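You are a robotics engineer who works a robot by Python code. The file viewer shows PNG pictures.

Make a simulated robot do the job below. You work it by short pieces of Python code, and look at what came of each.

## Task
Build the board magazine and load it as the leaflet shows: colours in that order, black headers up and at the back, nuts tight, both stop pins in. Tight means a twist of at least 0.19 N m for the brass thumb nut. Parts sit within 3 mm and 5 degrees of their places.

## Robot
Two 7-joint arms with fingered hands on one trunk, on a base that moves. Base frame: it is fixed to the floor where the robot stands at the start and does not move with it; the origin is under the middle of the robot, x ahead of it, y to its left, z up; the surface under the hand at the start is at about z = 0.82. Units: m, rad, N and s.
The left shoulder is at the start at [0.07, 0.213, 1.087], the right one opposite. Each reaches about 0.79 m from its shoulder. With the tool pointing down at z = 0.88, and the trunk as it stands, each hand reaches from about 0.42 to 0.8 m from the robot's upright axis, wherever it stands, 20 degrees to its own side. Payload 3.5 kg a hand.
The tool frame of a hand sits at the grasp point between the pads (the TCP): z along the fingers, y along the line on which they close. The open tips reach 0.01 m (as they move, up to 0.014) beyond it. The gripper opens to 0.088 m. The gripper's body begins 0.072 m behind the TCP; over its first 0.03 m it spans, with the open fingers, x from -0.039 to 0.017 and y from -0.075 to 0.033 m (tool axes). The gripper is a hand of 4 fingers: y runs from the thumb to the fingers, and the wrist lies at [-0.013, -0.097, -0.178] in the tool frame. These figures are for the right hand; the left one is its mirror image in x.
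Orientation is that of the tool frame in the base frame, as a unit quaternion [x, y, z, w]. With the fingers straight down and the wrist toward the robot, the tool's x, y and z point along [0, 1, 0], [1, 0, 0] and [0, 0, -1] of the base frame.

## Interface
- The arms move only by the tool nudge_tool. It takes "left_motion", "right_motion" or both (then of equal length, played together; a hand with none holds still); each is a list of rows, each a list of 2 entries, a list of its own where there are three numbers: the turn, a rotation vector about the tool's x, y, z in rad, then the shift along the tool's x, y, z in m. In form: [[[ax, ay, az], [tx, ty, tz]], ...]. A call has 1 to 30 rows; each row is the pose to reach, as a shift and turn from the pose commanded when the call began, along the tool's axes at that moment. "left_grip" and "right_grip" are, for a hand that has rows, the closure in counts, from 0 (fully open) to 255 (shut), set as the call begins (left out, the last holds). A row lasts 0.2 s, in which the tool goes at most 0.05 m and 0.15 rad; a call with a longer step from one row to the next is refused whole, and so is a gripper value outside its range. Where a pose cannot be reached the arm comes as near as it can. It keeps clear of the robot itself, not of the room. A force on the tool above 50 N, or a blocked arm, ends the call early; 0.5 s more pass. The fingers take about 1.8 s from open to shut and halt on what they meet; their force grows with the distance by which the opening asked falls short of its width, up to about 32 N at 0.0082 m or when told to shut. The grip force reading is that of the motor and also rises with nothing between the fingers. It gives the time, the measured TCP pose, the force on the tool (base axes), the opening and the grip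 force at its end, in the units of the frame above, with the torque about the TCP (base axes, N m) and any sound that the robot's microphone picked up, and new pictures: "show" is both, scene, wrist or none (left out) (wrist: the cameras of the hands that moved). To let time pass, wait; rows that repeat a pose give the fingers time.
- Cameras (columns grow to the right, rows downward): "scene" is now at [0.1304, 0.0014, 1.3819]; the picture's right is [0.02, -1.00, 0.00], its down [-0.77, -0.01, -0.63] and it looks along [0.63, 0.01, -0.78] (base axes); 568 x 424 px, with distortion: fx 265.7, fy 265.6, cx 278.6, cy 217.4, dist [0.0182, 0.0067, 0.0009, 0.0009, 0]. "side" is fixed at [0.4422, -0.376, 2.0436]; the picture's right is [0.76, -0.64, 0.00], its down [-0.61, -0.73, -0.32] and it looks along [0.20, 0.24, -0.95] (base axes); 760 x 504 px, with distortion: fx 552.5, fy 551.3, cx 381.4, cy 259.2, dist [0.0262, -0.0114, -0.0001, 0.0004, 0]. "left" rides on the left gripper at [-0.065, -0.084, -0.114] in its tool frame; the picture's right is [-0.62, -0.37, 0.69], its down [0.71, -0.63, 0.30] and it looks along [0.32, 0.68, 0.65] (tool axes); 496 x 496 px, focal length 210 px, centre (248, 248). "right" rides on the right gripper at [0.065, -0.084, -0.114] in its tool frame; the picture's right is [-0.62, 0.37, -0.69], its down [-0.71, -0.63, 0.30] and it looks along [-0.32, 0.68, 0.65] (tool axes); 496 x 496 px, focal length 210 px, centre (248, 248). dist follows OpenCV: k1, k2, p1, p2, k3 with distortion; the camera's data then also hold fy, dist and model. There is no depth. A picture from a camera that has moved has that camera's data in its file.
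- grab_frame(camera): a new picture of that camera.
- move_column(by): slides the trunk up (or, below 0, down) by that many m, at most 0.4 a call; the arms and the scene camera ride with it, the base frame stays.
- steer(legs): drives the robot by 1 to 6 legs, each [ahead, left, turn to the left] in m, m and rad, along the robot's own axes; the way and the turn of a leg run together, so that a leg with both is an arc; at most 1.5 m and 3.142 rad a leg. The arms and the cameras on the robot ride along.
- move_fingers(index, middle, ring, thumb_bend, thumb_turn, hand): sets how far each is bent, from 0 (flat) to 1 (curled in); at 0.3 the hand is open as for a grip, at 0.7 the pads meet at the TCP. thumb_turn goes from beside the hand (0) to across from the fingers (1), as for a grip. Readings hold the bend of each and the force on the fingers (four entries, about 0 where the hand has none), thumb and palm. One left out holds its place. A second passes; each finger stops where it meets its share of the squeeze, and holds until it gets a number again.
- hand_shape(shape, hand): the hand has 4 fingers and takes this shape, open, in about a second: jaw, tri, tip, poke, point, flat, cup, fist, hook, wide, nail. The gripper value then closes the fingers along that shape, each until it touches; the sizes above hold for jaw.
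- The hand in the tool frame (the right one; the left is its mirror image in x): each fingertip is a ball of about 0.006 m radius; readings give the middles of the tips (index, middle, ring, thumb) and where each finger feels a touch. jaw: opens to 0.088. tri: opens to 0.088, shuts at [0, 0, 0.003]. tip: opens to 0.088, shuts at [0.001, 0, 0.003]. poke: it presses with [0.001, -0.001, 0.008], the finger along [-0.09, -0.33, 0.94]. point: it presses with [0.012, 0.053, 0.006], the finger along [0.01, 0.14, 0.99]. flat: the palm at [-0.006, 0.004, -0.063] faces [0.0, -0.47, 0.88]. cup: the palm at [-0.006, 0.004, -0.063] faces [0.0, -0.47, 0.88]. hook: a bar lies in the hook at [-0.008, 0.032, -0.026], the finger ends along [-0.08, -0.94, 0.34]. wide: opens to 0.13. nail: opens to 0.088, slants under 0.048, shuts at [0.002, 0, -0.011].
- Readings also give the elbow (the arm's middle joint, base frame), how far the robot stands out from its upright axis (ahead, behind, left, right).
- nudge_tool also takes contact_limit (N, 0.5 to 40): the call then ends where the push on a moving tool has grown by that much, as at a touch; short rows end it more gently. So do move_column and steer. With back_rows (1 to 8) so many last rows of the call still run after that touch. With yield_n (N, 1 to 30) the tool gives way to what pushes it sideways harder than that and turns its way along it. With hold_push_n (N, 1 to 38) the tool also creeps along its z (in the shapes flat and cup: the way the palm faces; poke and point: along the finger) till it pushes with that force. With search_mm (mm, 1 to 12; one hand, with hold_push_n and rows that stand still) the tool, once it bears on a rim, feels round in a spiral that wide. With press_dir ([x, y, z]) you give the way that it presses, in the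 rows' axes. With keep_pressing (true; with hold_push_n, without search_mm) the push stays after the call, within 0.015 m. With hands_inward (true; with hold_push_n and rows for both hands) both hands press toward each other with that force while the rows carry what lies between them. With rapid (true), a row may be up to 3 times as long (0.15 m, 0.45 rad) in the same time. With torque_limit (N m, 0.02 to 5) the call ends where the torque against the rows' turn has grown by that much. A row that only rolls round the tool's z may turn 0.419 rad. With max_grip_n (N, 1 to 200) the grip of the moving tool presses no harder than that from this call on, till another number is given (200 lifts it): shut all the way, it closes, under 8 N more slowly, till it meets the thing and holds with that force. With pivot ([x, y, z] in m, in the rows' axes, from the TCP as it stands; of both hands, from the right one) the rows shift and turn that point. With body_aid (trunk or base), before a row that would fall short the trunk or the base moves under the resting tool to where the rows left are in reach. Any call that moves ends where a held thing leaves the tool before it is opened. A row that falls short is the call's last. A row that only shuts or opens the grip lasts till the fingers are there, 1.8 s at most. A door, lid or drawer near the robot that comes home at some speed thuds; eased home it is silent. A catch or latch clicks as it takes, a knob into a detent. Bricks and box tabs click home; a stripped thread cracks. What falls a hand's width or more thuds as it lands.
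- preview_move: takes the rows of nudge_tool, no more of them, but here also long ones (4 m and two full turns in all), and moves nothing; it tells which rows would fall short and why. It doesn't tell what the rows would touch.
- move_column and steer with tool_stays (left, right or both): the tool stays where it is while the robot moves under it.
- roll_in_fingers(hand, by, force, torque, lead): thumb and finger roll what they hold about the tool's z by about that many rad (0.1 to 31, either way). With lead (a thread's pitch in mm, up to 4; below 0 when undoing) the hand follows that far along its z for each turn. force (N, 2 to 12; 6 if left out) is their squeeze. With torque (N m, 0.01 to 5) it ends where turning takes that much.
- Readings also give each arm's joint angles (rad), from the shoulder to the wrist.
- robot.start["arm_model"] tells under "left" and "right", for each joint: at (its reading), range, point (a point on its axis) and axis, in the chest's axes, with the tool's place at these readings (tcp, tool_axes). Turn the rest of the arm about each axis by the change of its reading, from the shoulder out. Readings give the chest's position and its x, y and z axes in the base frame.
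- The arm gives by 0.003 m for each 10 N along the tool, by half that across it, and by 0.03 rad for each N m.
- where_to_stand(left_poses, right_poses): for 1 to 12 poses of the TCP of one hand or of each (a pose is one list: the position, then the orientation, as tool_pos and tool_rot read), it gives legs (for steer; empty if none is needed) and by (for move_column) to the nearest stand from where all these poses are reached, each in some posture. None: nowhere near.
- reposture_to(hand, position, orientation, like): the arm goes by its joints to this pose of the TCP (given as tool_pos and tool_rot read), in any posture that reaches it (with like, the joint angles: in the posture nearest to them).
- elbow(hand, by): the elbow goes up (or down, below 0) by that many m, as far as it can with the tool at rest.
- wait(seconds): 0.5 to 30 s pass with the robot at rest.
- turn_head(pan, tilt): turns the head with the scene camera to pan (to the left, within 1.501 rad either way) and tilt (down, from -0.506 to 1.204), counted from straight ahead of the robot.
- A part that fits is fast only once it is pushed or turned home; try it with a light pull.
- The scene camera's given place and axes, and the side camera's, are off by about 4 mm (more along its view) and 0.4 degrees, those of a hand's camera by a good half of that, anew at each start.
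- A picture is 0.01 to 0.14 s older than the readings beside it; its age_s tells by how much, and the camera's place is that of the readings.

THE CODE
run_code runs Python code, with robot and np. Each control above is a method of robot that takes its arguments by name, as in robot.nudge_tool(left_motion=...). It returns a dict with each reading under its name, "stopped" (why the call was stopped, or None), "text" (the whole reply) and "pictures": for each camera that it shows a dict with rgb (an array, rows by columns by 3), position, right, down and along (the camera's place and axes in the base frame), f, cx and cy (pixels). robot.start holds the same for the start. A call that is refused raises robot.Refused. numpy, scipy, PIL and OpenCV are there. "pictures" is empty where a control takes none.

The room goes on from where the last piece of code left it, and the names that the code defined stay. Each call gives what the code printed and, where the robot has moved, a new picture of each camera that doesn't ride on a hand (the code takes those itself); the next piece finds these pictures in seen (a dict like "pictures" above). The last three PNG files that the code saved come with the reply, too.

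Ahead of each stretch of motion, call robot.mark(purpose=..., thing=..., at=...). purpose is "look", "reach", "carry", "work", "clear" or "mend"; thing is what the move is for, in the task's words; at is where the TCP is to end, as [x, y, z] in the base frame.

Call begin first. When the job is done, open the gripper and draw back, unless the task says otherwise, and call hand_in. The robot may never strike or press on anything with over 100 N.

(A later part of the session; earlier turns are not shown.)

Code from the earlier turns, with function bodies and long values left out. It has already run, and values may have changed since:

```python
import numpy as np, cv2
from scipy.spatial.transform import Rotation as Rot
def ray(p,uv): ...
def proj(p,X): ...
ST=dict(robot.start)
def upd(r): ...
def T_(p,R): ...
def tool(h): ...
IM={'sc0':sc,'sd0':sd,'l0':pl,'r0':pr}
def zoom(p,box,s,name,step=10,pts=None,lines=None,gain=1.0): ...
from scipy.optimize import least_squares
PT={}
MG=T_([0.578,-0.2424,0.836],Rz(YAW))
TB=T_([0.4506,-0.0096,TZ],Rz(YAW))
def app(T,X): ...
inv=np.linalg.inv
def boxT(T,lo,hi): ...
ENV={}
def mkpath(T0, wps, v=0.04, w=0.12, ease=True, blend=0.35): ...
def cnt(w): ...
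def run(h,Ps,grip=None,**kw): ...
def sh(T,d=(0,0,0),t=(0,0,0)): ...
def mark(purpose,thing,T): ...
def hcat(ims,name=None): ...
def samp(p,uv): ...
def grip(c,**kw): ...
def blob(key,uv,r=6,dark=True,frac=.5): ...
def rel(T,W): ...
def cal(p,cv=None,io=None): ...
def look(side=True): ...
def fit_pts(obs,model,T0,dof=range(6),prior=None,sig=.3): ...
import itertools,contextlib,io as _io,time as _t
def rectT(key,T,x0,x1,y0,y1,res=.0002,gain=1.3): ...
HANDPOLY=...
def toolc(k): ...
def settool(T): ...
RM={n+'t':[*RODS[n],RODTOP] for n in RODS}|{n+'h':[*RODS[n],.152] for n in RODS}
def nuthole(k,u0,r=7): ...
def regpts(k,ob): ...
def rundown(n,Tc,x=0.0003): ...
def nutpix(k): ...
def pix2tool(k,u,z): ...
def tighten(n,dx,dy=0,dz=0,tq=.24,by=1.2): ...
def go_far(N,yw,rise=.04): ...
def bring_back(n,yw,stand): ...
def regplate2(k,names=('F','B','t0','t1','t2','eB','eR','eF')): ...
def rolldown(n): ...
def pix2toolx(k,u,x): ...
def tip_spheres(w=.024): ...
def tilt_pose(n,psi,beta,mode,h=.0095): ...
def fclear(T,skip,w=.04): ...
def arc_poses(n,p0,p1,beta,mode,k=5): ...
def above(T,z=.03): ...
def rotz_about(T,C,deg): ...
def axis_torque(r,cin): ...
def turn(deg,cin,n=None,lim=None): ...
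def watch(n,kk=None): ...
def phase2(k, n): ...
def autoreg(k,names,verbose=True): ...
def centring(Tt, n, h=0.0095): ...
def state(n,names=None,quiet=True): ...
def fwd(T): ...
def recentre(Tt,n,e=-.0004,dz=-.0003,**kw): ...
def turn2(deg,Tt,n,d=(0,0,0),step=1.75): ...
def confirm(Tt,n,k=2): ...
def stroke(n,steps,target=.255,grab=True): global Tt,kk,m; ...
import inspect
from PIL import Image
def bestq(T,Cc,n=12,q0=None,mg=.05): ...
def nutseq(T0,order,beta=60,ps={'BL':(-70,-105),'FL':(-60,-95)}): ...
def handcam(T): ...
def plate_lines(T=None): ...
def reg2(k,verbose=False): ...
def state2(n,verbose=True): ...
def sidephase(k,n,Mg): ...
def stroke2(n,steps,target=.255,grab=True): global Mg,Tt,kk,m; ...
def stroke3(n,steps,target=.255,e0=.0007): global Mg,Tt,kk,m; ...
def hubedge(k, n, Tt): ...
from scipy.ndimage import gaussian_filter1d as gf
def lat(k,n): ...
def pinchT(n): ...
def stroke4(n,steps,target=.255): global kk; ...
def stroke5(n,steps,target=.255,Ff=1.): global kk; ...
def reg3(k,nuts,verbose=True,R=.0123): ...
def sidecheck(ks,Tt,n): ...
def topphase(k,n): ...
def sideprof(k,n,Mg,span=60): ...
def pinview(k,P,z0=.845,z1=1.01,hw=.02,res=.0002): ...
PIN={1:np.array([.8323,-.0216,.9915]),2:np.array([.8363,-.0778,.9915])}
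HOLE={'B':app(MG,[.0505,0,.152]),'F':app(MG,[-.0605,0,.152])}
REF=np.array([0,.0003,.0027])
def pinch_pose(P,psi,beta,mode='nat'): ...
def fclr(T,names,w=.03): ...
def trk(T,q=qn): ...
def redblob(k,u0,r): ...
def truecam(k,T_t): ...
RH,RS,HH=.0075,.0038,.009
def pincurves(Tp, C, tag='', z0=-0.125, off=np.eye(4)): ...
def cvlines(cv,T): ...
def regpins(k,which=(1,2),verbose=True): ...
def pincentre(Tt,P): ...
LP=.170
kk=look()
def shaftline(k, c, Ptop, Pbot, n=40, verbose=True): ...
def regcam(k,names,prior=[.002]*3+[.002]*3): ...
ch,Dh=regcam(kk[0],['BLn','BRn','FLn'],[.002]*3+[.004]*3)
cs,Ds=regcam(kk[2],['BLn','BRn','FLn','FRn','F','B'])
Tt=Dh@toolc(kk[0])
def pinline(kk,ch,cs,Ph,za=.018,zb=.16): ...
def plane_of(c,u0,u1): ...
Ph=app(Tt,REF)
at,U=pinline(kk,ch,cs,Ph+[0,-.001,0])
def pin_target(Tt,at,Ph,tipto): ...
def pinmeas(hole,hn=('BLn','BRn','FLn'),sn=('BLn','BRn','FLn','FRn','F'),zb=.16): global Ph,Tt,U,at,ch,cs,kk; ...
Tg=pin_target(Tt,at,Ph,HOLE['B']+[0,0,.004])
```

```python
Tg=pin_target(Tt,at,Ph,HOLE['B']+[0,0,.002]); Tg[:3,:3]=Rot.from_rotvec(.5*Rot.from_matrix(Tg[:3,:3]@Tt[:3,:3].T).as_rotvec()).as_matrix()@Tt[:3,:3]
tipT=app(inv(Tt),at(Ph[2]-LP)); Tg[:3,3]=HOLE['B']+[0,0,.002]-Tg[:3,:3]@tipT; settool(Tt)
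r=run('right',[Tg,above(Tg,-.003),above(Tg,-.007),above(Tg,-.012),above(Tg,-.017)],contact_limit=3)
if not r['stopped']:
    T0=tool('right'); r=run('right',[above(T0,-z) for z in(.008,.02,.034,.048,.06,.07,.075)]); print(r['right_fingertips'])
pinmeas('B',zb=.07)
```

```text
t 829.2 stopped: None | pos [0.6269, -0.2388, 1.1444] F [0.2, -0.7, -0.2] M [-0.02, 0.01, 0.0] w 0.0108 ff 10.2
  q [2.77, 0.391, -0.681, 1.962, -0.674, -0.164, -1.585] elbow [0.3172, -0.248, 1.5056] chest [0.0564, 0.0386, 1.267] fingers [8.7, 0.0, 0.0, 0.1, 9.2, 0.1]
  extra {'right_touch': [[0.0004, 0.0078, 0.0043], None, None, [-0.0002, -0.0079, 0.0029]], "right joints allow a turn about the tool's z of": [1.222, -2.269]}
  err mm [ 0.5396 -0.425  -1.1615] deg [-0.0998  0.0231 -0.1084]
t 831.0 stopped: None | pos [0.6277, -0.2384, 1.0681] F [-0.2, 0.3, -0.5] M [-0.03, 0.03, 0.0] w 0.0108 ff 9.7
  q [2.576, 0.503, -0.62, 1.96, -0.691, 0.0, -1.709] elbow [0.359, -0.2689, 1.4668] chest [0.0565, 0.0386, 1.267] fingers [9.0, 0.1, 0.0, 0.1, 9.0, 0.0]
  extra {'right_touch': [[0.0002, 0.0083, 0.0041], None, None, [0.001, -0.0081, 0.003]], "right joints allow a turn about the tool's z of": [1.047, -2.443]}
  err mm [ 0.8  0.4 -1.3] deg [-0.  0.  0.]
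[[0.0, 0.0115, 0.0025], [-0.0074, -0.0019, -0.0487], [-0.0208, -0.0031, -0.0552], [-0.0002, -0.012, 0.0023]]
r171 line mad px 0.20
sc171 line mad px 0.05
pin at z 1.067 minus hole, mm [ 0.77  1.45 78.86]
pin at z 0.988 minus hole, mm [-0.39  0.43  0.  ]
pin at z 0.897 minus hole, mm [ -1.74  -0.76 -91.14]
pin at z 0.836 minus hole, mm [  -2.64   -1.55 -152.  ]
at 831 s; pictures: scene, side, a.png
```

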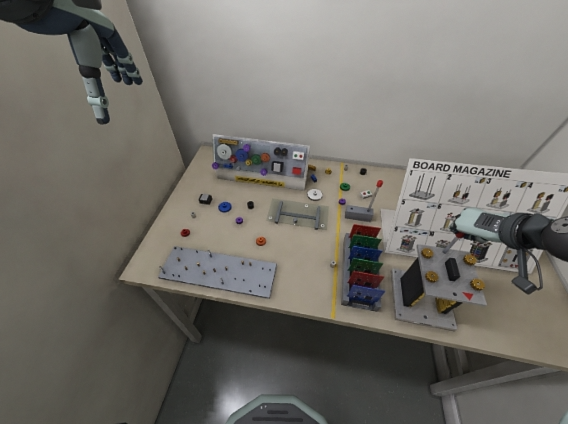

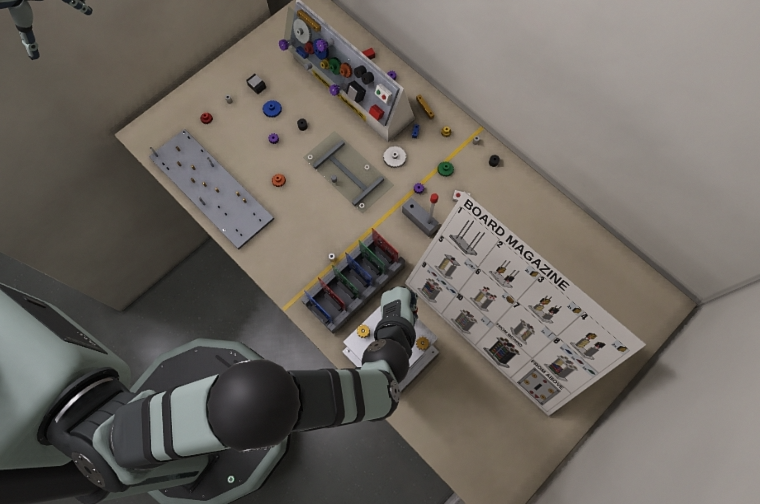

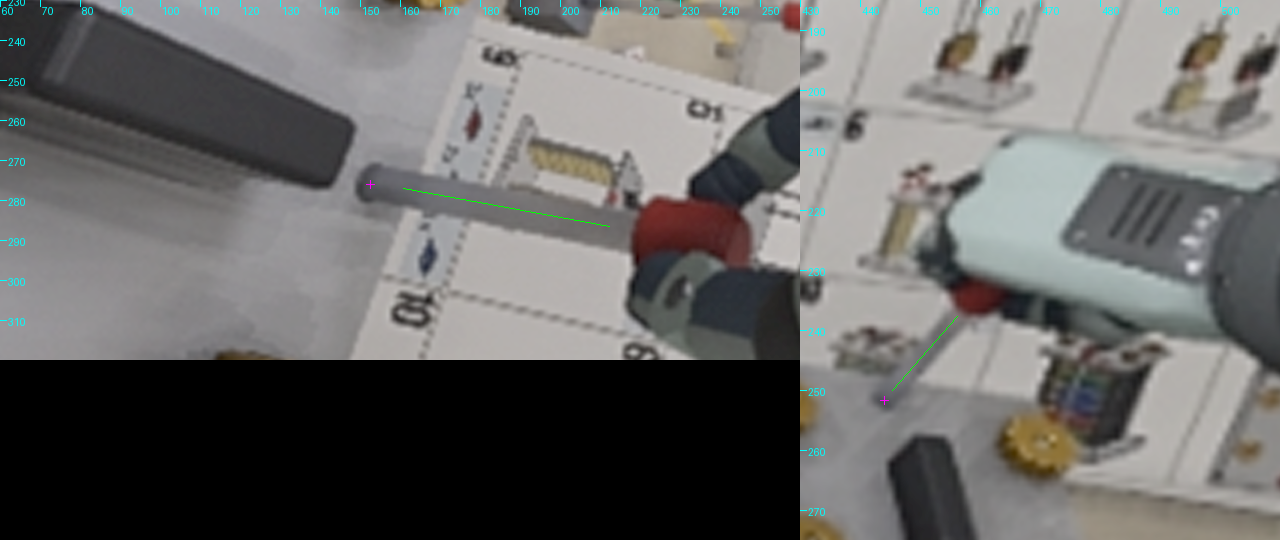

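```python
headT=app(inv(Tt),at(Ph[2])); print(headT)
Tg=sh(Tt,HOLE['B']+[0,0,.026]-at(Ph[2])); settool(Tt); d=Tg[:3,3]-Tt[:3,3]
Ps=[sh(Tt,[d[0]*a,d[1]*a,d[2]*b]) for a,b in((.5,.1),(1,.3),(1,.55),(1,.78),(1,.93),(1,1))]
r=run('right',Ps); print(r['right_fingertips'])
kk=look(); c=cal(IM[kk[0]]); print({n:proj(c,app(MG,RM[n]))[0].round(0).tolist() for n in('F','FLn','BLn','BRn','FRn','bF')})
Image.fromarray(IM[kk[0]]['rgb']).resize((992,992),Image.BICUBIC).save('a.png')
```

```text
[-0.0008 -0.0004  0.0032]
t 834.8 stopped: None | pos [0.6245, -0.2392, 1.0176] F [0.2, 0.4, -0.2] M [0.02, 0.01, -0.02] w 0.0109 ff 9.7
  q [2.419, 0.586, -0.553, 1.92, -0.71, 0.089, -1.785] elbow [0.3848, -0.2782, 1.4294] chest [0.0566, 0.0386, 1.267] fingers [9.1, 0.0, 0.0, 0.0, 9.2, 0.0]
  extra {'right_touch': [[-0.0002, 0.0077, 0.0039], None, None, [0.0002, -0.0077, 0.0034]], "right joints allow a turn about the tool's z of": [1.222, -2.443]}
  err mm [-1.7988  0.0696  1.0407] deg [ 0.0153 -0.0221 -0.0649]
[[0.0, 0.0115, 0.0025], [-0.0074, -0.0019, -0.0487], [-0.0208, -0.0031, -0.0552], [-0.0002, -0.012, 0.0023]]
{'F': [32.0, 206.0], 'FLn': [173.0, 155.0], 'BLn': [227.0, 220.0], 'BRn': [185.0, 359.0], 'FRn': [77.0, 372.0], 'bF': [-96.0, 202.0]}
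at 835 s; pictures: scene, side, a.png
```

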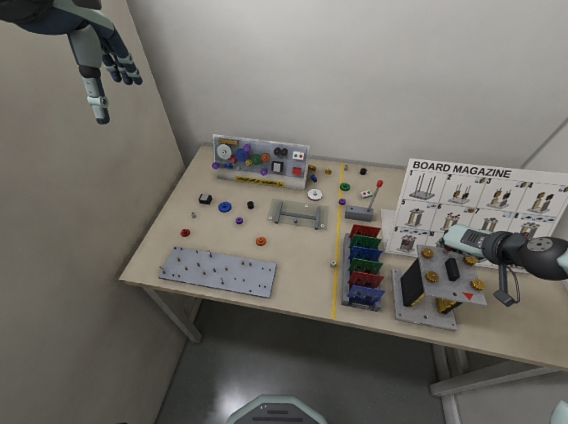

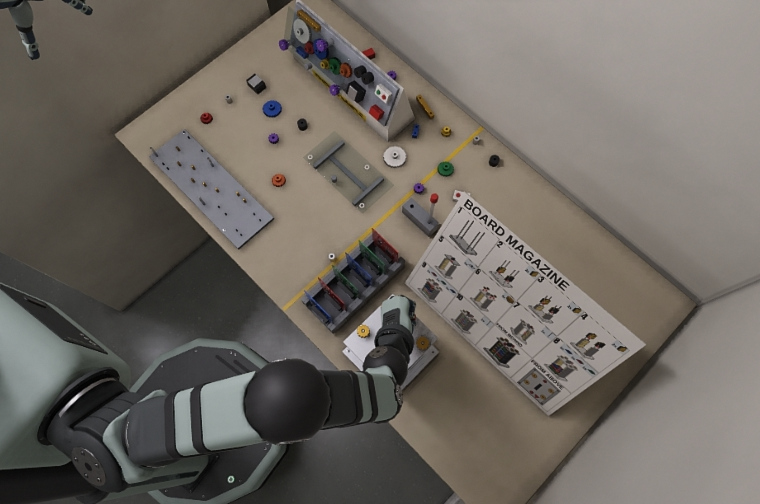

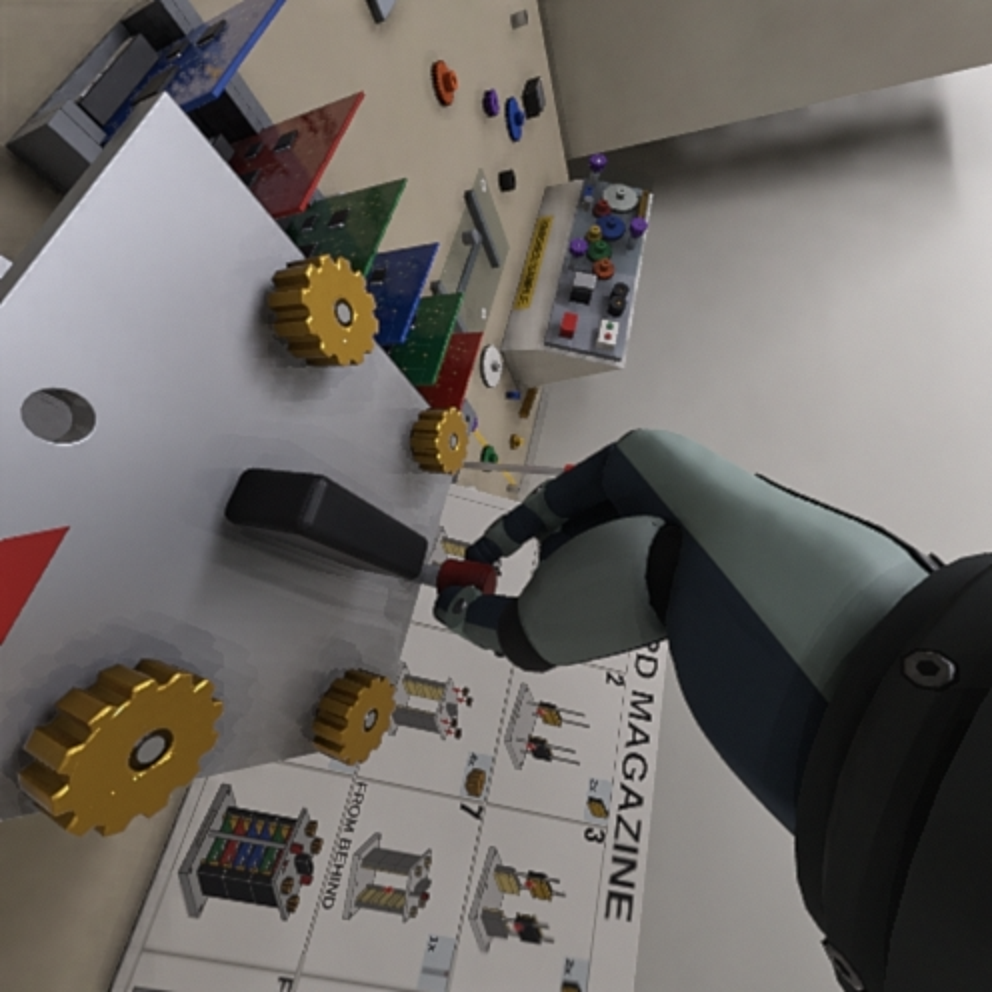

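```python
ch,Dh=regcam(kk[0],['BLn','BRn','FLn','FRn'],[.002]*3+[.005]*3); Tt=Dh@toolc(kk[0]); print('head minus hole mm',((app(Tt,headT)-HOLE['B'])*1000).round(2))
axT=inv(Tt)[:3,:3]@[0,0,1]
hcat([zoom(IM[k],(200,270,256,310),10,None,gain=1.5) for k in('r170','r171',kk[0])],'a.png')
for k in('r169','r170','r171',kk[0]):
    print(k,redblob(k,np.array([231.,286.]),22))
print(ST['right_wrist_force'])
```

```text
res px {'r172BLn': (0.0, 0.3), 'r172BRn': (-0.0, 0.0), 'r172FLn': (-0.1, -0.1), 'r172FRn': (0.0, -0.0)} sd [0.14 0.08 0.15 2.93 2.83 2.32]
pos mm [-0.31 -0.6  -0.36] rot deg [0.01 0.06 0.16]
head minus hole mm [-0.49  0.35 26.59]
r169 (array([232.6312, 287.1417]), np.float64(381.9375))
r170 (array([232.7335, 287.2057]), np.float64(377.6875))
r171 (array([232.8104, 287.3016]), np.float64(380.0625))
r172 (array([233.418, 286.99 ]), np.float64(377.4375))
[0.2, 0.4, -0.2]
at 835 s; pictures: a.png
```

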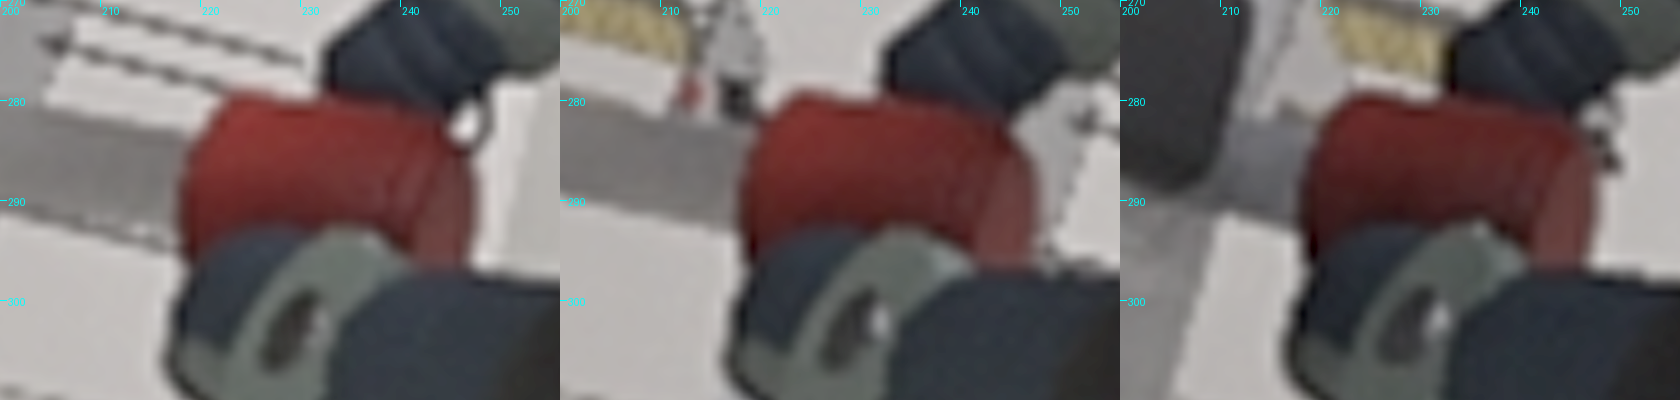

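```python
settool(Tt); d=HOLE['B']+[0,0,.0095]-app(Tt,headT); d[:2]*=.7
Ps=[sh(Tt,[d[0],d[1],d[2]*b]) for b in(.12,.3,.5,.68,.85,1)]
r=run('right',Ps,contact_limit=2.5); print(r['right_fingertips'])
kk=look(); ch,Dh=regcam(kk[0],['BLn','BRn','FLn','FRn'],[.002]*3+[.005]*3); Tt=Dh@toolc(kk[0]); print('head minus hole mm',((app(Tt,headT)-HOLE['B'])*1000).round(2))
zoom(IM[kk[0]],(170,240,290,330),8,'a.png',gain=1.5)
```

```text
t 836.2 stopped: stopped in row 5 (right hand): the force on the tool changed by as much as was asked; the commanded pose now lies on the row's line, as far along as the tool got | pos [0.626, -0.2392, 1.0091] F [0.2, 1.1, 1.8] M [0.04, 0.0, -0.01] w 0.0109 ff 9.5
  q [2.391, 0.6, -0.541, 1.906, -0.716, 0.099, -1.794] elbow [0.3898, -0.28, 1.4226] chest [0.0565, 0.0389, 1.267] fingers [9.6, 0.0, 0.0, 0.1, 9.0, 0.0]
  extra {'right_touch': [[0.0005, 0.0075, 0.0039], None, None, [-0.0003, -0.0083, 0.0033]], "right joints allow a turn about the tool's z of": [1.396, -2.443], 'stopped in row 5 (right hand)': "the force on the tool changed by as much as was asked; the commanded pose now lies on the row's line, as far along as the tool got"}
  err mm [-0.1517 -0.0387  9.0429] deg [0.0118 0.0447 0.0401]
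[[0.0, 0.0115, 0.0025], [-0.0074, -0.0019, -0.0487], [-0.0208, -0.0031, -0.0552], [-0.0002, -0.012, 0.0023]]
res px {'r173BLn': (0.2, 0.4), 'r173BRn': (-0.0, -0.1), 'r173FLn': (-0.1, -0.1), 'r173FRn': (0.0, -0.0)} sd [0.14 0.07 0.14 3.02 2.96 2.45]
pos mm [-0.18 -0.94 -0.3 ] rot deg [-0.12  0.13  0.13]
head minus hole mm [ 0.07 -0.06 18.57]
at 836 s; pictures: scene, side, a.png
```

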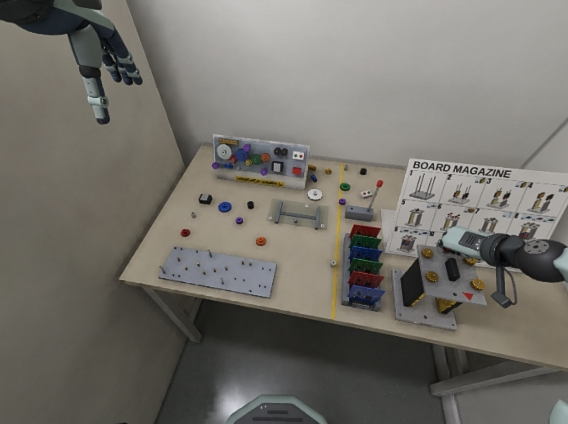

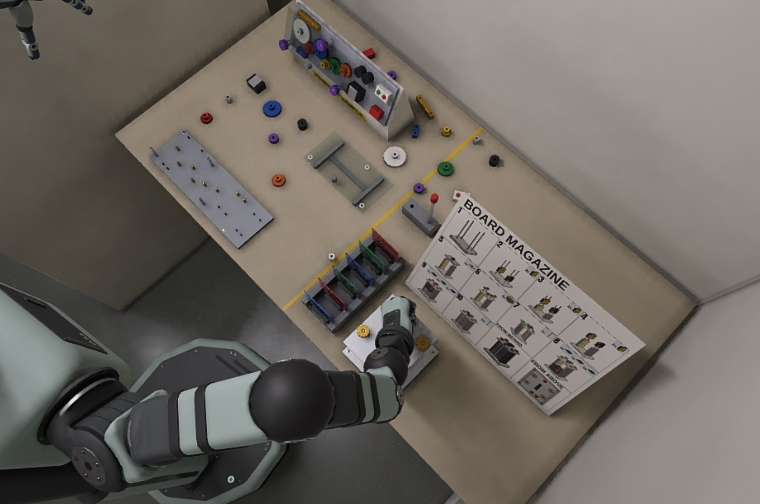

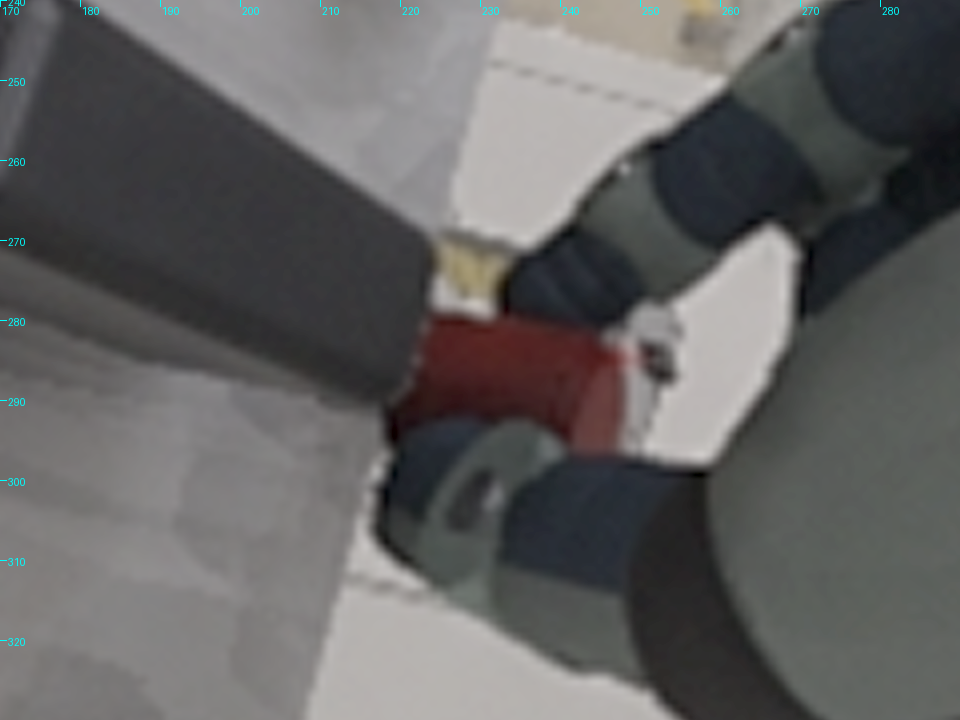

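```python
r=upd(robot.wait(seconds=1.5)); print(r['right_wrist_force'],r['right_wrist_torque'],r.get('right_mean force'),r['right_finger forces'],r.get('right_touch'))
k2=look()
def redness(k,U_):
    I=samp(IM[k],U_); return (I[...,0]-I[...,1])/(I[...,0]+I[...,1]+20)
def edge_along(k,p0,n,R_=2.5):
    s=np.arange(-R_,R_,.05); I=samp(IM[k],np.array(p0)+s[:,None]*np.array(n)); a=I.mean(1); g=np.abs(np.gradient(gf(a,6))); j=g.argmax(); w=g[max(0,j-12):j+13]; return float((w*s[max(0,j-12):j+13]).sum()/w.sum())
for k in('r168','r169','r170','r171','r172','r173',k2[0]):
    top=[edge_along(k,(x,279.3+(x-223)*.13),(0,1)) for x in(224,226,228,230)]
    bot=[edge_along(k,p,(1,0)) for p in((220,283),(218.7,286),(218,289))]
    end=[edge_along(k,p,(1,0)) for p in((246.6,286),(247.4,289),(247.4,292),(247,295))]
    sh_=[edge_along(k,(x,291.7+(x-210)*.22),(0,1)) for x in(210,212,214,216)]; sh2=[edge_along(k,(x,281.4+(x-210)*.15),(0,1)) for x in(214,216,218)]
    print(k,'side',np.round(top,2),'bottom rim',np.round(bot,2),'top rim',np.round(end,2),'shaft',np.round(sh_,2),np.round(sh2,2))
hcat([zoom(IM[k],(200,270,256,310),8,None,gain=1.8) for k in('r170','r171','r172',k2[0])],'a.png')
```

```text
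[0.6, 0.8, 1.1] [0.02, 0.04, -0.01] [0.1, 1.18, 1.02] [10.0, 0.0, 0.0, 0.0, 8.9, 0.0] [[-0.0005, 0.008, 0.0039], None, None, [0.0, -0.0066, 0.0023]]
r168 side [-0.78 -0.98 -0.44 -0.63] bottom rim [-0.44 -0.2  -0.5 ] top rim [0.78 0.32 0.16 0.38] shaft [ 0.63  0.33 -0.1   0.38] [0.44 0.2  0.02]
r169 side [-1.87 -1.91 -0.56 -0.63] bottom rim [ 0.28 -0.26 -0.44] top rim [0.85 0.88 0.65 0.44] shaft [ 0.58  0.29 -0.04  0.43] [0.49 0.26 0.03]
r170 side [-0.84 -1.02 -0.39 -0.58] bottom rim [ 0.43 -0.22 -0.45] top rim [0.9  0.83 0.65 0.43] shaft [1.82 1.98 1.94 2.03] [0.49 0.25 0.03]
r171 side [-0.78 -0.98 -0.4  -0.63] bottom rim [-0.5  -0.21 -0.44] top rim [0.85 0.83 0.41 2.08] shaft [-0.14  0.29 -0.1   0.38] [ 0.49 -0.86 -0.17]
r172 side [-0.78 -0.97 -0.51 -0.51] bottom rim [-0.44 -0.19 -0.43] top rim [1.82 0.69 0.27 0.43] shaft [-0.14 -0.44 -0.12  0.28] [-0.32 -1.81 -1.87]
r173 side [-0.96 -1.09 -1.17 -0.71] bottom rim [1.36 1.75 1.24] top rim [1.07 1.04 0.98 0.5 ] shaft [-1.19 -0.7  -1.16 -1.59] [1.84 1.92 0.9 ]
r174 side [-0.94 -1.15 -1.21 -0.86] bottom rim [1.93 1.84 0.5 ] top rim [1.07 1.04 0.98 0.5 ] shaft [-1.19 -0.71 -1.16 -1.68] [ 0.65 -0.78 -1.87]
at 838 s; pictures: scene, side, a.png
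```

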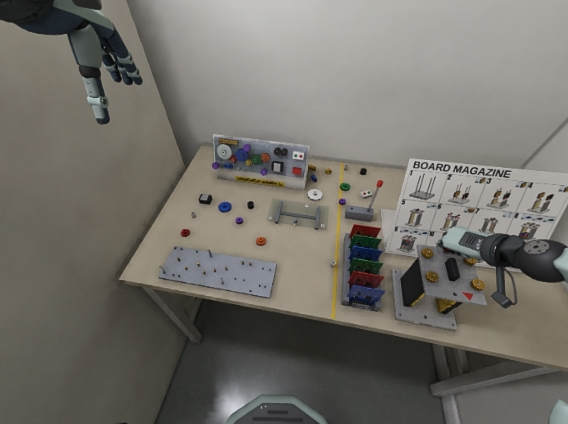

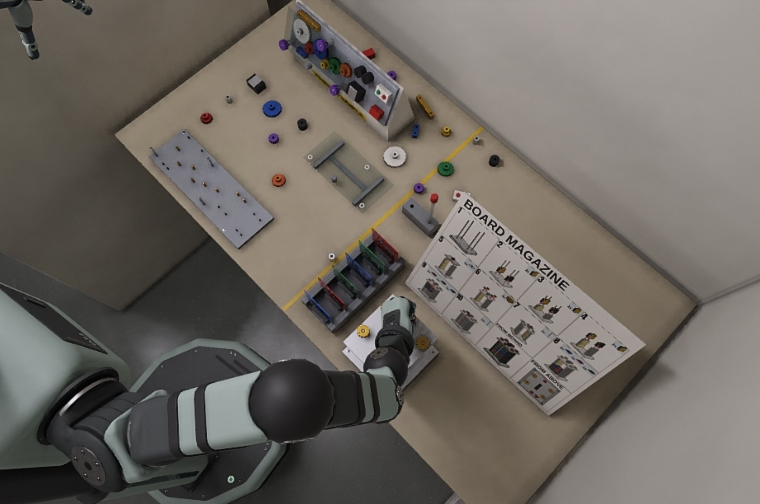

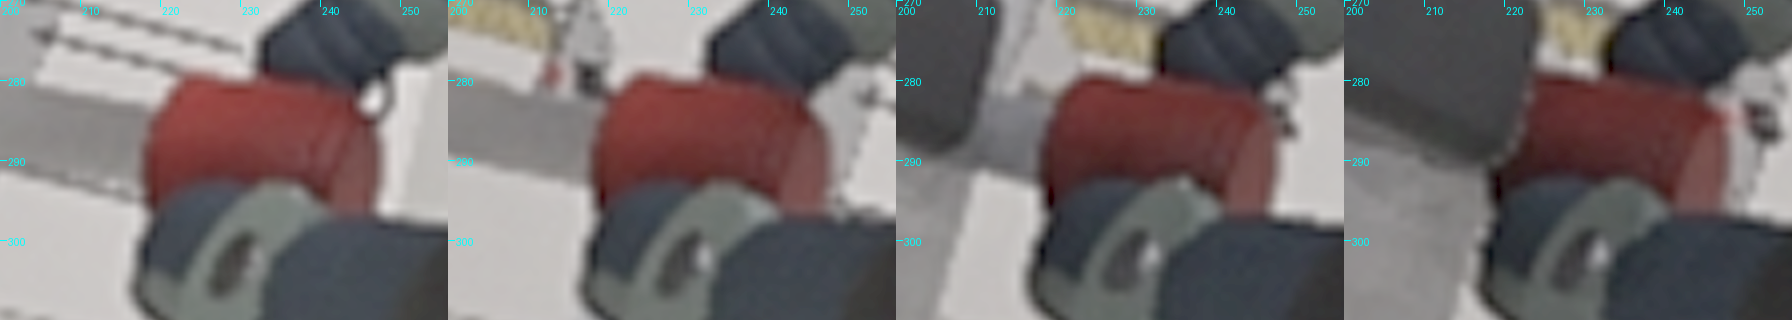

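```python
mark('mend','stop pin (rear)',sh(Tt,(0,0,-.009)))
T0=tool('right')
r=run('right',[sh(T0,(0,.0003,.002)),sh(T0,(0,.0008,.0028))]+[sh(T0,(0,.0008,.0028))]*3); print('mean',r.get('right_mean force'))
kk=look(); ch,Dh=regcam(kk[0],['BLn','BRn','FLn','FRn'],[.002]*3+[.005]*3); Tt=Dh@toolc(kk[0]); print('head minus hole mm',((app(Tt,headT)-HOLE['B'])*1000).round(2))
for k in('r170','r171','r172','r173',kk[0]):
    with contextlib.redirect_stdout(_io.StringIO()): c_,D_=regcam(k,['BLn','BRn','FLn']+(['FRn'] if k>'r171' else []),[.002]*3+[.005]*3)
    T_t=D_@toolc(k)
    if k=='r170': axT=T_t[:3,:3].T@[0.0036,0.0034,1]
    print(k,'pin axis if fixed in hand: tip offset mm over 152',(-(T_t[:3,:3]@axT)[:2]*152).round(2))
```

```text
t 839.3 stopped: None | pos [0.6259, -0.2406, 1.0118] F [0.0, -0.4, 0.2] M [-0.03, 0.02, -0.02] w 0.0105 ff 9.9
  q [2.4, 0.595, -0.545, 1.911, -0.714, 0.098, -1.791] elbow [0.3905, -0.2819, 1.4254] chest [0.0565, 0.0385, 1.267] fingers [9.1, 0.0, 0.1, 0.1, 9.3, 0.0]
  extra {'left_mean force': [0.0, 0.1, 0.17], 'right_mean force': [-0.07, 0.19, -0.29], 'right_touch': [[0.0003, 0.0089, 0.0042], None, None, [0.0001, -0.0081, 0.0031]], "right joints allow a turn about the tool's z of": [1.396, -2.443]}
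  err mm [ 0.1 -2.1 -0.1] deg [-0.  0.  0.]
mean [-0.07, 0.19, -0.29]
res px {'r175BLn': (0.1, 0.3), 'r175BRn': (0.0, -0.1), 'r175FLn': (-0.0, -0.1), 'r175FRn': (0.0, -0.0)} sd [0.14 0.07 0.14 2.8  2.73 2.33]
pos mm [-0.82 -0.83 -0.52] rot deg [-0.01  0.05  0.09]
head minus hole mm [-0.14  0.13 20.73]
r170 pin axis if fixed in hand: tip offset mm over 152 [-0.55 -0.52]
r171 pin axis if fixed in hand: tip offset mm over 152 [-0.38 -0.56]
r172 pin axis if fixed in hand: tip offset mm over 152 [-0.22 -0.55]
r173 pin axis if fixed in hand: tip offset mm over 152 [-0.26 -0.44]
r175 pin axis if fixed in hand: tip offset mm over 152 [-0.26 -0.56]
at 839 s; pictures: scene, side
```

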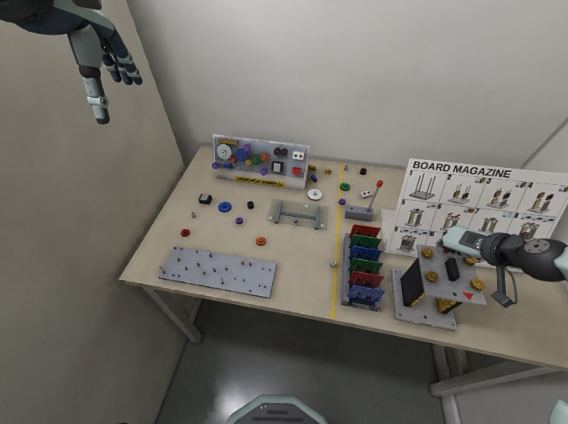

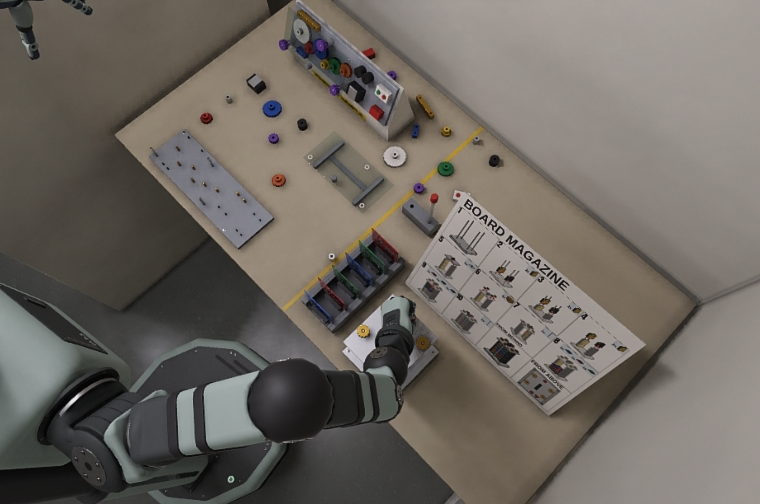

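```python
settool(Tt); d=HOLE['B']+[0,0,.0095]-app(Tt,headT); d[:2]=[0.0001,.0003]
mark('carry','stop pin (rear)',sh(Tt,d))
Ps=[sh(Tt,[d[0],d[1],d[2]*b]) for b in(.12,.25,.4,.6,.8,1)]
r=run('right',Ps,contact_limit=4)
if r['stopped']: r=upd(robot.wait(seconds=1)); print('mean',r.get('right_mean force'))
kk=look(); ch,Dh=regcam(kk[0],['BLn','BRn','FLn','FRn'],[.002]*3+[.005]*3); Tt=Dh@toolc(kk[0]); print('head minus hole mm',((app(Tt,headT)-HOLE['B'])*1000).round(2))
zoom(IM[kk[0]],(170,240,290,330),8,'a.png',gain=1.5)
```

```text
t 840.9 stopped: None | pos [0.6258, -0.2392, 1.0014] F [-1.0, 0.1, -0.2] M [0.0, 0.01, -0.03] w 0.0096 ff 9.6
  q [2.361, 0.607, -0.524, 1.897, -0.716, 0.113, -1.801] elbow [0.3939, -0.285, 1.4171] chest [0.0563, 0.0385, 1.267] fingers [8.9, 0.1, 0.0, 0.0, 9.5, 0.0]
  extra {'right_touch': [[-0.0005, 0.008, 0.0044], None, None, [0.0008, -0.0088, 0.0019]], "right joints allow a turn about the tool's z of": [1.396, -2.443]}
  err mm [-0.4575 -0.363   1.3425] deg [0.0168 0.0307 0.0584]
res px {'r176BLn': (0.1, 0.3), 'r176BRn': (-0.1, 0.0), 'r176FLn': (-0.1, -0.1), 'r176FRn': (0.1, -0.0)} sd [0.13 0.07 0.12 2.62 2.68 2.35]
pos mm [-0.97 -0.26  0.24] rot deg [0.01 0.08 0.12]
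head minus hole mm [ 0.02  0.74 10.11]
at 841 s; pictures: scene, side, a.png
```

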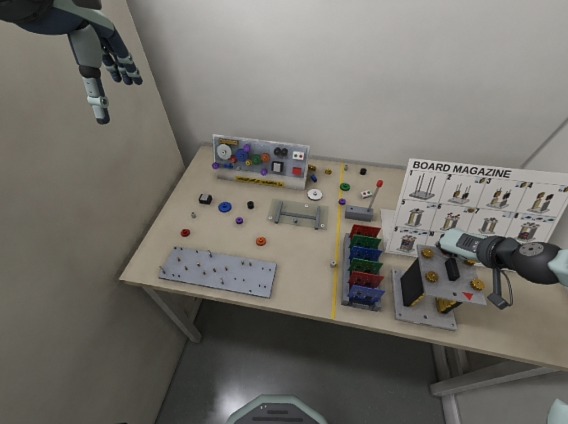

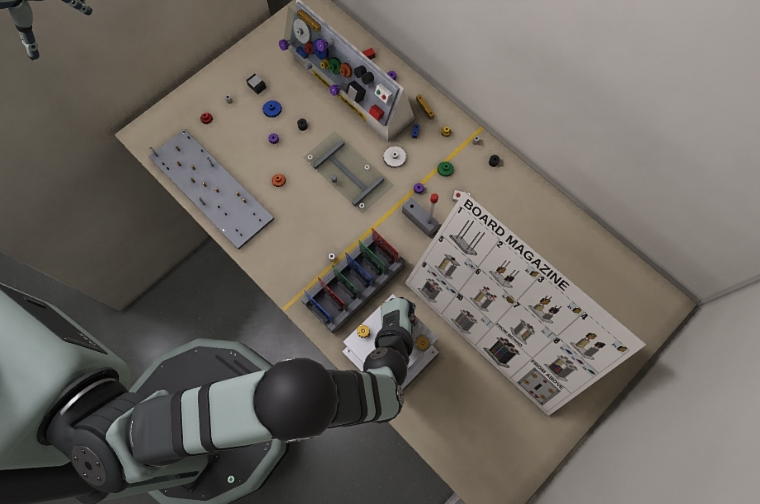

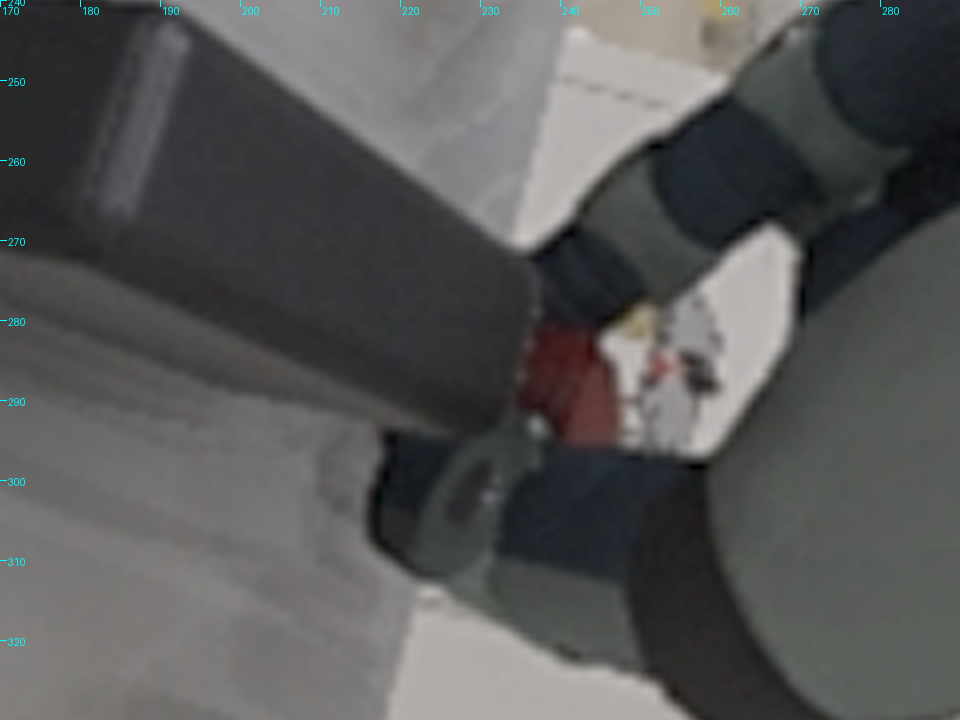

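```python
T0=tool('right'); mark('work','stop pin (rear)',sh(T0,(0,0,-.002)))
r=run('right',[sh(T0,(0,0,-z)) for z in(.001,.002,.003)],contact_limit=3)
mark('clear','stop pin (rear)',sh(T0,(0,0,.05)))
r=grip(cnt(.024))
kk=look(); ch,Dh=regcam(kk[0],['BLn','BRn','FLn','FRn'],[.002]*3+[.005]*3); Tt=Dh@toolc(kk[0]); print('head minus hole mm',((app(Tt,headT)-HOLE['B'])*1000).round(2))
zoom(IM[kk[0]],(170,240,290,330),8,'a.png',gain=1.5)
print({k:np.round(v,4).tolist() for k,v in PT.items() if k[0]=='b' and k[1].isdigit()}); print(ENV['rack'],ENV['brd1'],ENV['table'],ENV['base'],ENV['stackL']); print(list(ENV))
```

```text
t 842.1 stopped: stopped in row 3 (right hand): the force on the tool changed by as much as was asked; the commanded pose now lies on the row's line, as far along as the tool got | pos [0.6258, -0.2379, 0.9995] F [-0.2, 0.1, 0.3] M [-0.02, 0.01, -0.03] w 0.0095 ff 9.8
  q [2.36, 0.609, -0.522, 1.897, -0.716, 0.117, -1.801] elbow [0.3939, -0.285, 1.4171] chest [0.0562, 0.0385, 1.267] fingers [8.7, 0.1, 0.0, 0.0, 9.6, 0.0]
  extra {'right_touch': [[-0.0001, 0.0078, 0.0038], None, None, [-0.0001, -0.0084, 0.0034]], "right joints allow a turn about the tool's z of": [1.396, -2.443], 'stopped in row 3 (right hand)': "the force on the tool changed by as much as was asked; the commanded pose now lies on the row's line, as far along as the tool got"}
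  err mm [0.  1.3 1.1] deg [-0.1081  0.0231 -0.0294]
t 843.7 stopped: None | pos [0.6279, -0.2396, 0.999] F [-0.5, -0.4, -0.4] M [0.01, -0.02, 0.01] w 0.0225 ff 0.0
  q [2.354, 0.611, -0.52, 1.892, -0.716, 0.115, -1.801] elbow [0.3959, -0.2828, 1.4144] chest [0.0565, 0.0385, 1.267] fingers [0.0, 0.0, 0.1, 0.0, 0.0, 0.0]
  extra {'left_mean force': [-0.01, 0.1, -0.09], 'right_mean force': [-0.37, -0.15, 0.36], "right joints allow a turn about the tool's z of": [1.396, -2.443]}
res px {'r177BLn': (0.1, 0.3), 'r177BRn': (-0.0, -0.1), 'r177FLn': (-0.0, -0.1), 'r177FRn': (0.0, -0.0)} sd [0.13 0.07 0.12 2.58 2.55 2.38]
pos mm [-1.22 -0.7  -0.53] rot deg [-0.07  0.03  0.11]
head minus hole mm [1.07 0.72 8.3 ]
{'b6L': [0.7097, -0.0253, 0.9244], 'b6R': [0.7147, -0.1026, 0.9256], 'b5L': [0.6704, -0.0284, 0.9239], 'b5R': [0.675, -0.1056, 0.9256], 'b4L': [0.6307, -0.0314, 0.9247], 'b4R': [0.6356, -0.1095, 0.9259], 'b3L': [0.5909, -0.0335, 0.9244], 'b3R': [0.5961, -0.1123, 0.9258], 'b2L': [0.551, -0.0365, 0.9245], 'b2R': [0.5582, -0.1148, 0.9226], 'b1L': [0.5105, -0.0396, 0.9252], 'b1R': [0.5171, -0.1185, 0.9229]}
(array([[ 0.9973,  0.0741,  0.    , -0.6061],
       [-0.0741,  0.9973,  0.    ,  0.113 ],
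       [ 0.    ,  0.    ,  1.    , -0.84  ],
       [ 0.    ,  0.    ,  0.    ,  1.    ]]), array([0.1175, 0.048 , 0.015 ])) (array([[ 0.9973,  0.0741,  0.    , -0.5066],
       [-0.0741,  0.9973,  0.    ,  0.115 ],
       [ 0.    ,  0.    ,  1.    , -0.8755],
       [ 0.    ,  0.    ,  0.    ,  1.    ]]), array([0.002 , 0.04  , 0.0505])) (array([[ 0.9973,  0.0741,  0.    , -0.7986],
       [-0.0741,  0.9973,  0.    ,  0.043 ],
       [ 0.    ,  0.    ,  1.    , -0.8   ],
       [ 0.    ,  0.    ,  0.    ,  1.    ]]), array([0.35, 0.65, 0.02])) (array([[ 0.997 ,  0.0768,  0.    , -0.5544],
       [-0.0768,  0.997 ,  0.    ,  0.2868],
       [ 0.    ,  0.    ,  1.    , -0.8283],
       [ 0.    ,  0.    ,  0.    ,  1.    ]]), array([0.076, 0.076, 0.008])) (array([[ 0.9972,  0.0743,  0.    , -0.5582],
       [-0.0743,  0.9972,  0.    ,  0.2415],
       [ 0.    ,  0.    ,  1.    , -0.9082],
       [ 0.    ,  0.    ,  0.    ,  1.    ]]), array([0.042 , 0.0095, 0.072 ]))
['table', 'wallB', 'wallR', 'wallL', 'rack', 'brd1', 'brd2', 'brd3', 'brd4', 'brd5', 'brd6', 'pinblk', 'pin1', 'pin2', 'leaflet', 'leafstand', 'sample', 'gearplate', 'base', 'rodFL', 'rodBL', 'rodFR', 'rodBR', 'stackR', 'stackL', 'plate', 'handle', 'nutBL', 'nutFL', 'nutBR', 'nutFR']
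at 844 s; pictures: scene, side, a.png
```

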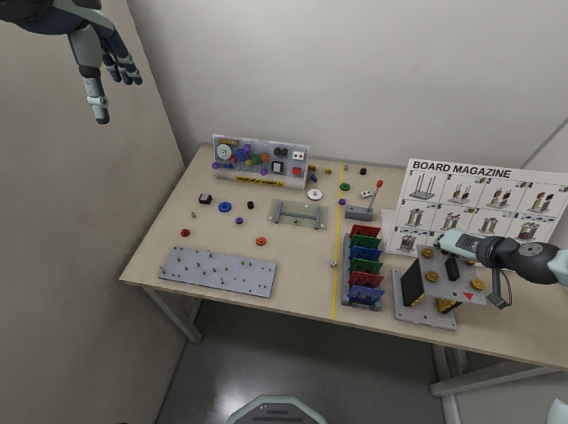

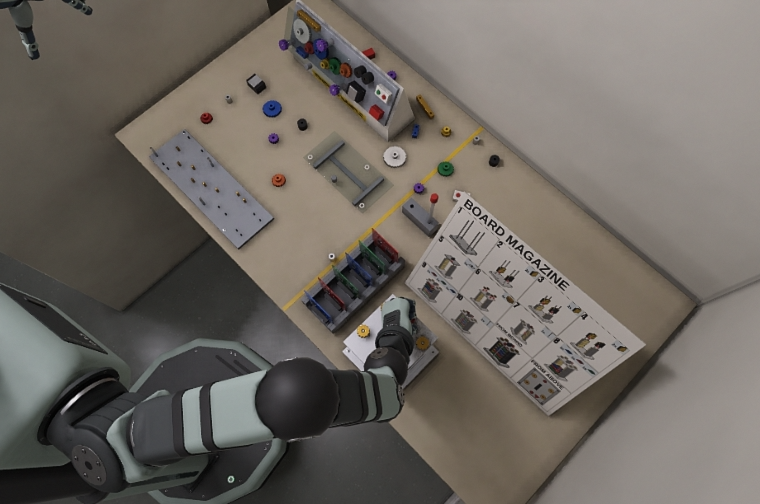

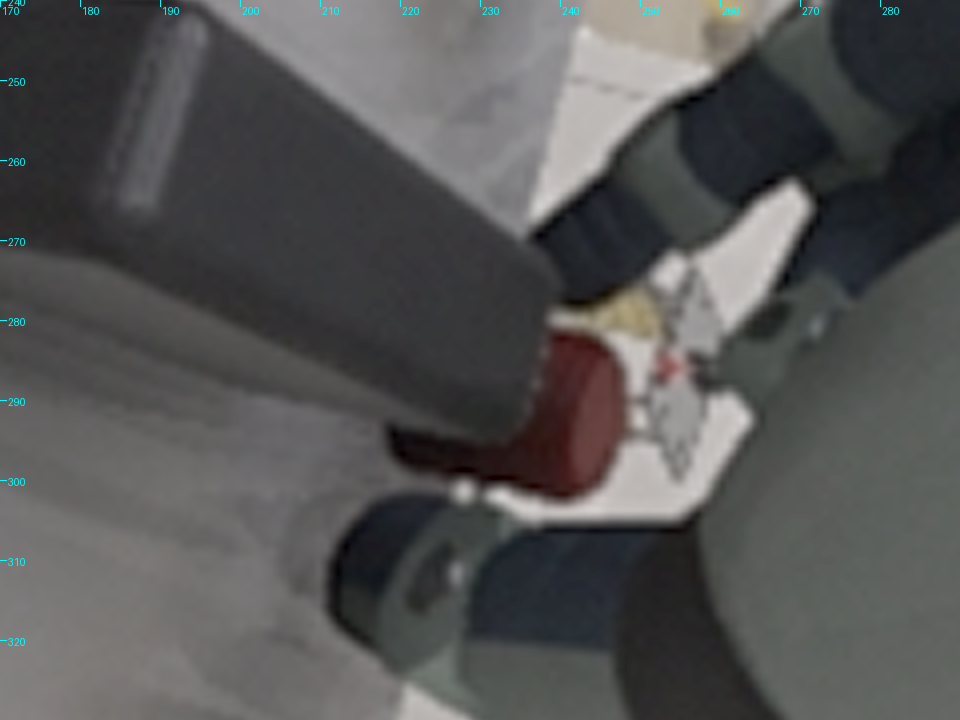

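```python
ENV['pinB']=boxT(T_(HOLE['B'],np.eye(3)),[-.0075,-.0075,0],[.0075,.0075,.018]); ENV['pinBs']=boxT(T_(HOLE['B'],np.eye(3)),[-.004,-.004,-.152],[.004,.004,0]); ENV.pop('pin1',None)
def BF0(i):
    # frame at the middle of the top edge; x to the right as seen from the robot, y up, z toward the robot
    c=np.array([.5138,-.0790,.9245])+(i-1)*.040*TB[:3,0]; return T_(c,np.stack([-TB[:3,1],[0,0,1],-TB[:3,0]],1))
for i in range(1,7): print(i,BF0(i)[:3,3].round(4),((PT['b%dL'%i]+PT['b%dR'%i])/2).round(4))
o=[]
for k,p in IM.items():
    if not isinstance(p,dict) or 'position' not in p or k[0]!='r': continue
    c=cal(p); X=app(BF0(1),[[-.04,0,0],[.04,0,0],[-.04,-.095,0],[.04,-.095,0]]); d=app(inv(BF0(1)),c['position'])
    u=proj(c,X)
    if d[2]>.04 and (u>2).all() and (u<494).all() and all(cv2.pointPolygonTest(HANDPOLY,(float(a),float(b)),True)<-3 for a,b in u): o.append((round(cv2.contourArea(u[[0,1,3,2]].astype(np.float32))),k,d.round(2).tolist()))
o.sort(reverse=True); print(o[:14])
hcat([rectT(k,BF0(1),-.06,.06,-.125,.015,.00025,gain=1.6) for _,k,_2 in o[:3]],'a.png')
hcat([rectT(k,BF0(1),-.06,.06,-.125,.015,.00025,gain=1.6) for k in(kk[2],'r172','r169')],'b.png')
```

```text
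1 [ 0.5138 -0.079   0.9245] [ 0.5138 -0.079   0.924 ]
2 [ 0.5537 -0.076   0.9245] [ 0.5546 -0.0757  0.9235]
3 [ 0.5936 -0.0731  0.9245] [ 0.5935 -0.0729  0.9251]
4 [ 0.6335 -0.0701  0.9245] [ 0.6331 -0.0704  0.9253]
5 [ 0.6734 -0.0671  0.9245] [ 0.6727 -0.067   0.9248]
6 [ 0.7133 -0.0642  0.9245] [ 0.7122 -0.064   0.925 ]
[(3813, 'r86', [0.07, 0.19, 0.07]), (3585, 'r85', [0.06, 0.19, 0.07]), (2945, 'r87', [0.08, 0.19, 0.08]), (2815, 'r84', [0.06, 0.22, 0.07]), (1746, 'r109', [0.26, 0.19, 0.08]), (1484, 'r25', [0.3, 0.1, 0.09]), (1297, 'r28', [0.3, -0.0, 0.08]), (1235, 'r108', [0.27, 0.19, 0.07]), (1198, 'r22', [0.3, 0.13, 0.09]), (1185, 'r0', [0.06, 0.34, 0.08]), (1132, 'r26', [0.3, 0.11, 0.09]), (1103, 'r23', [0.3, 0.12, 0.09]), (1085, 'r24', [0.3, 0.11, 0.08]), (1063, 'r27', [0.3, 0.11, 0.08])]
at 844 s; pictures: a.png, b.png
```

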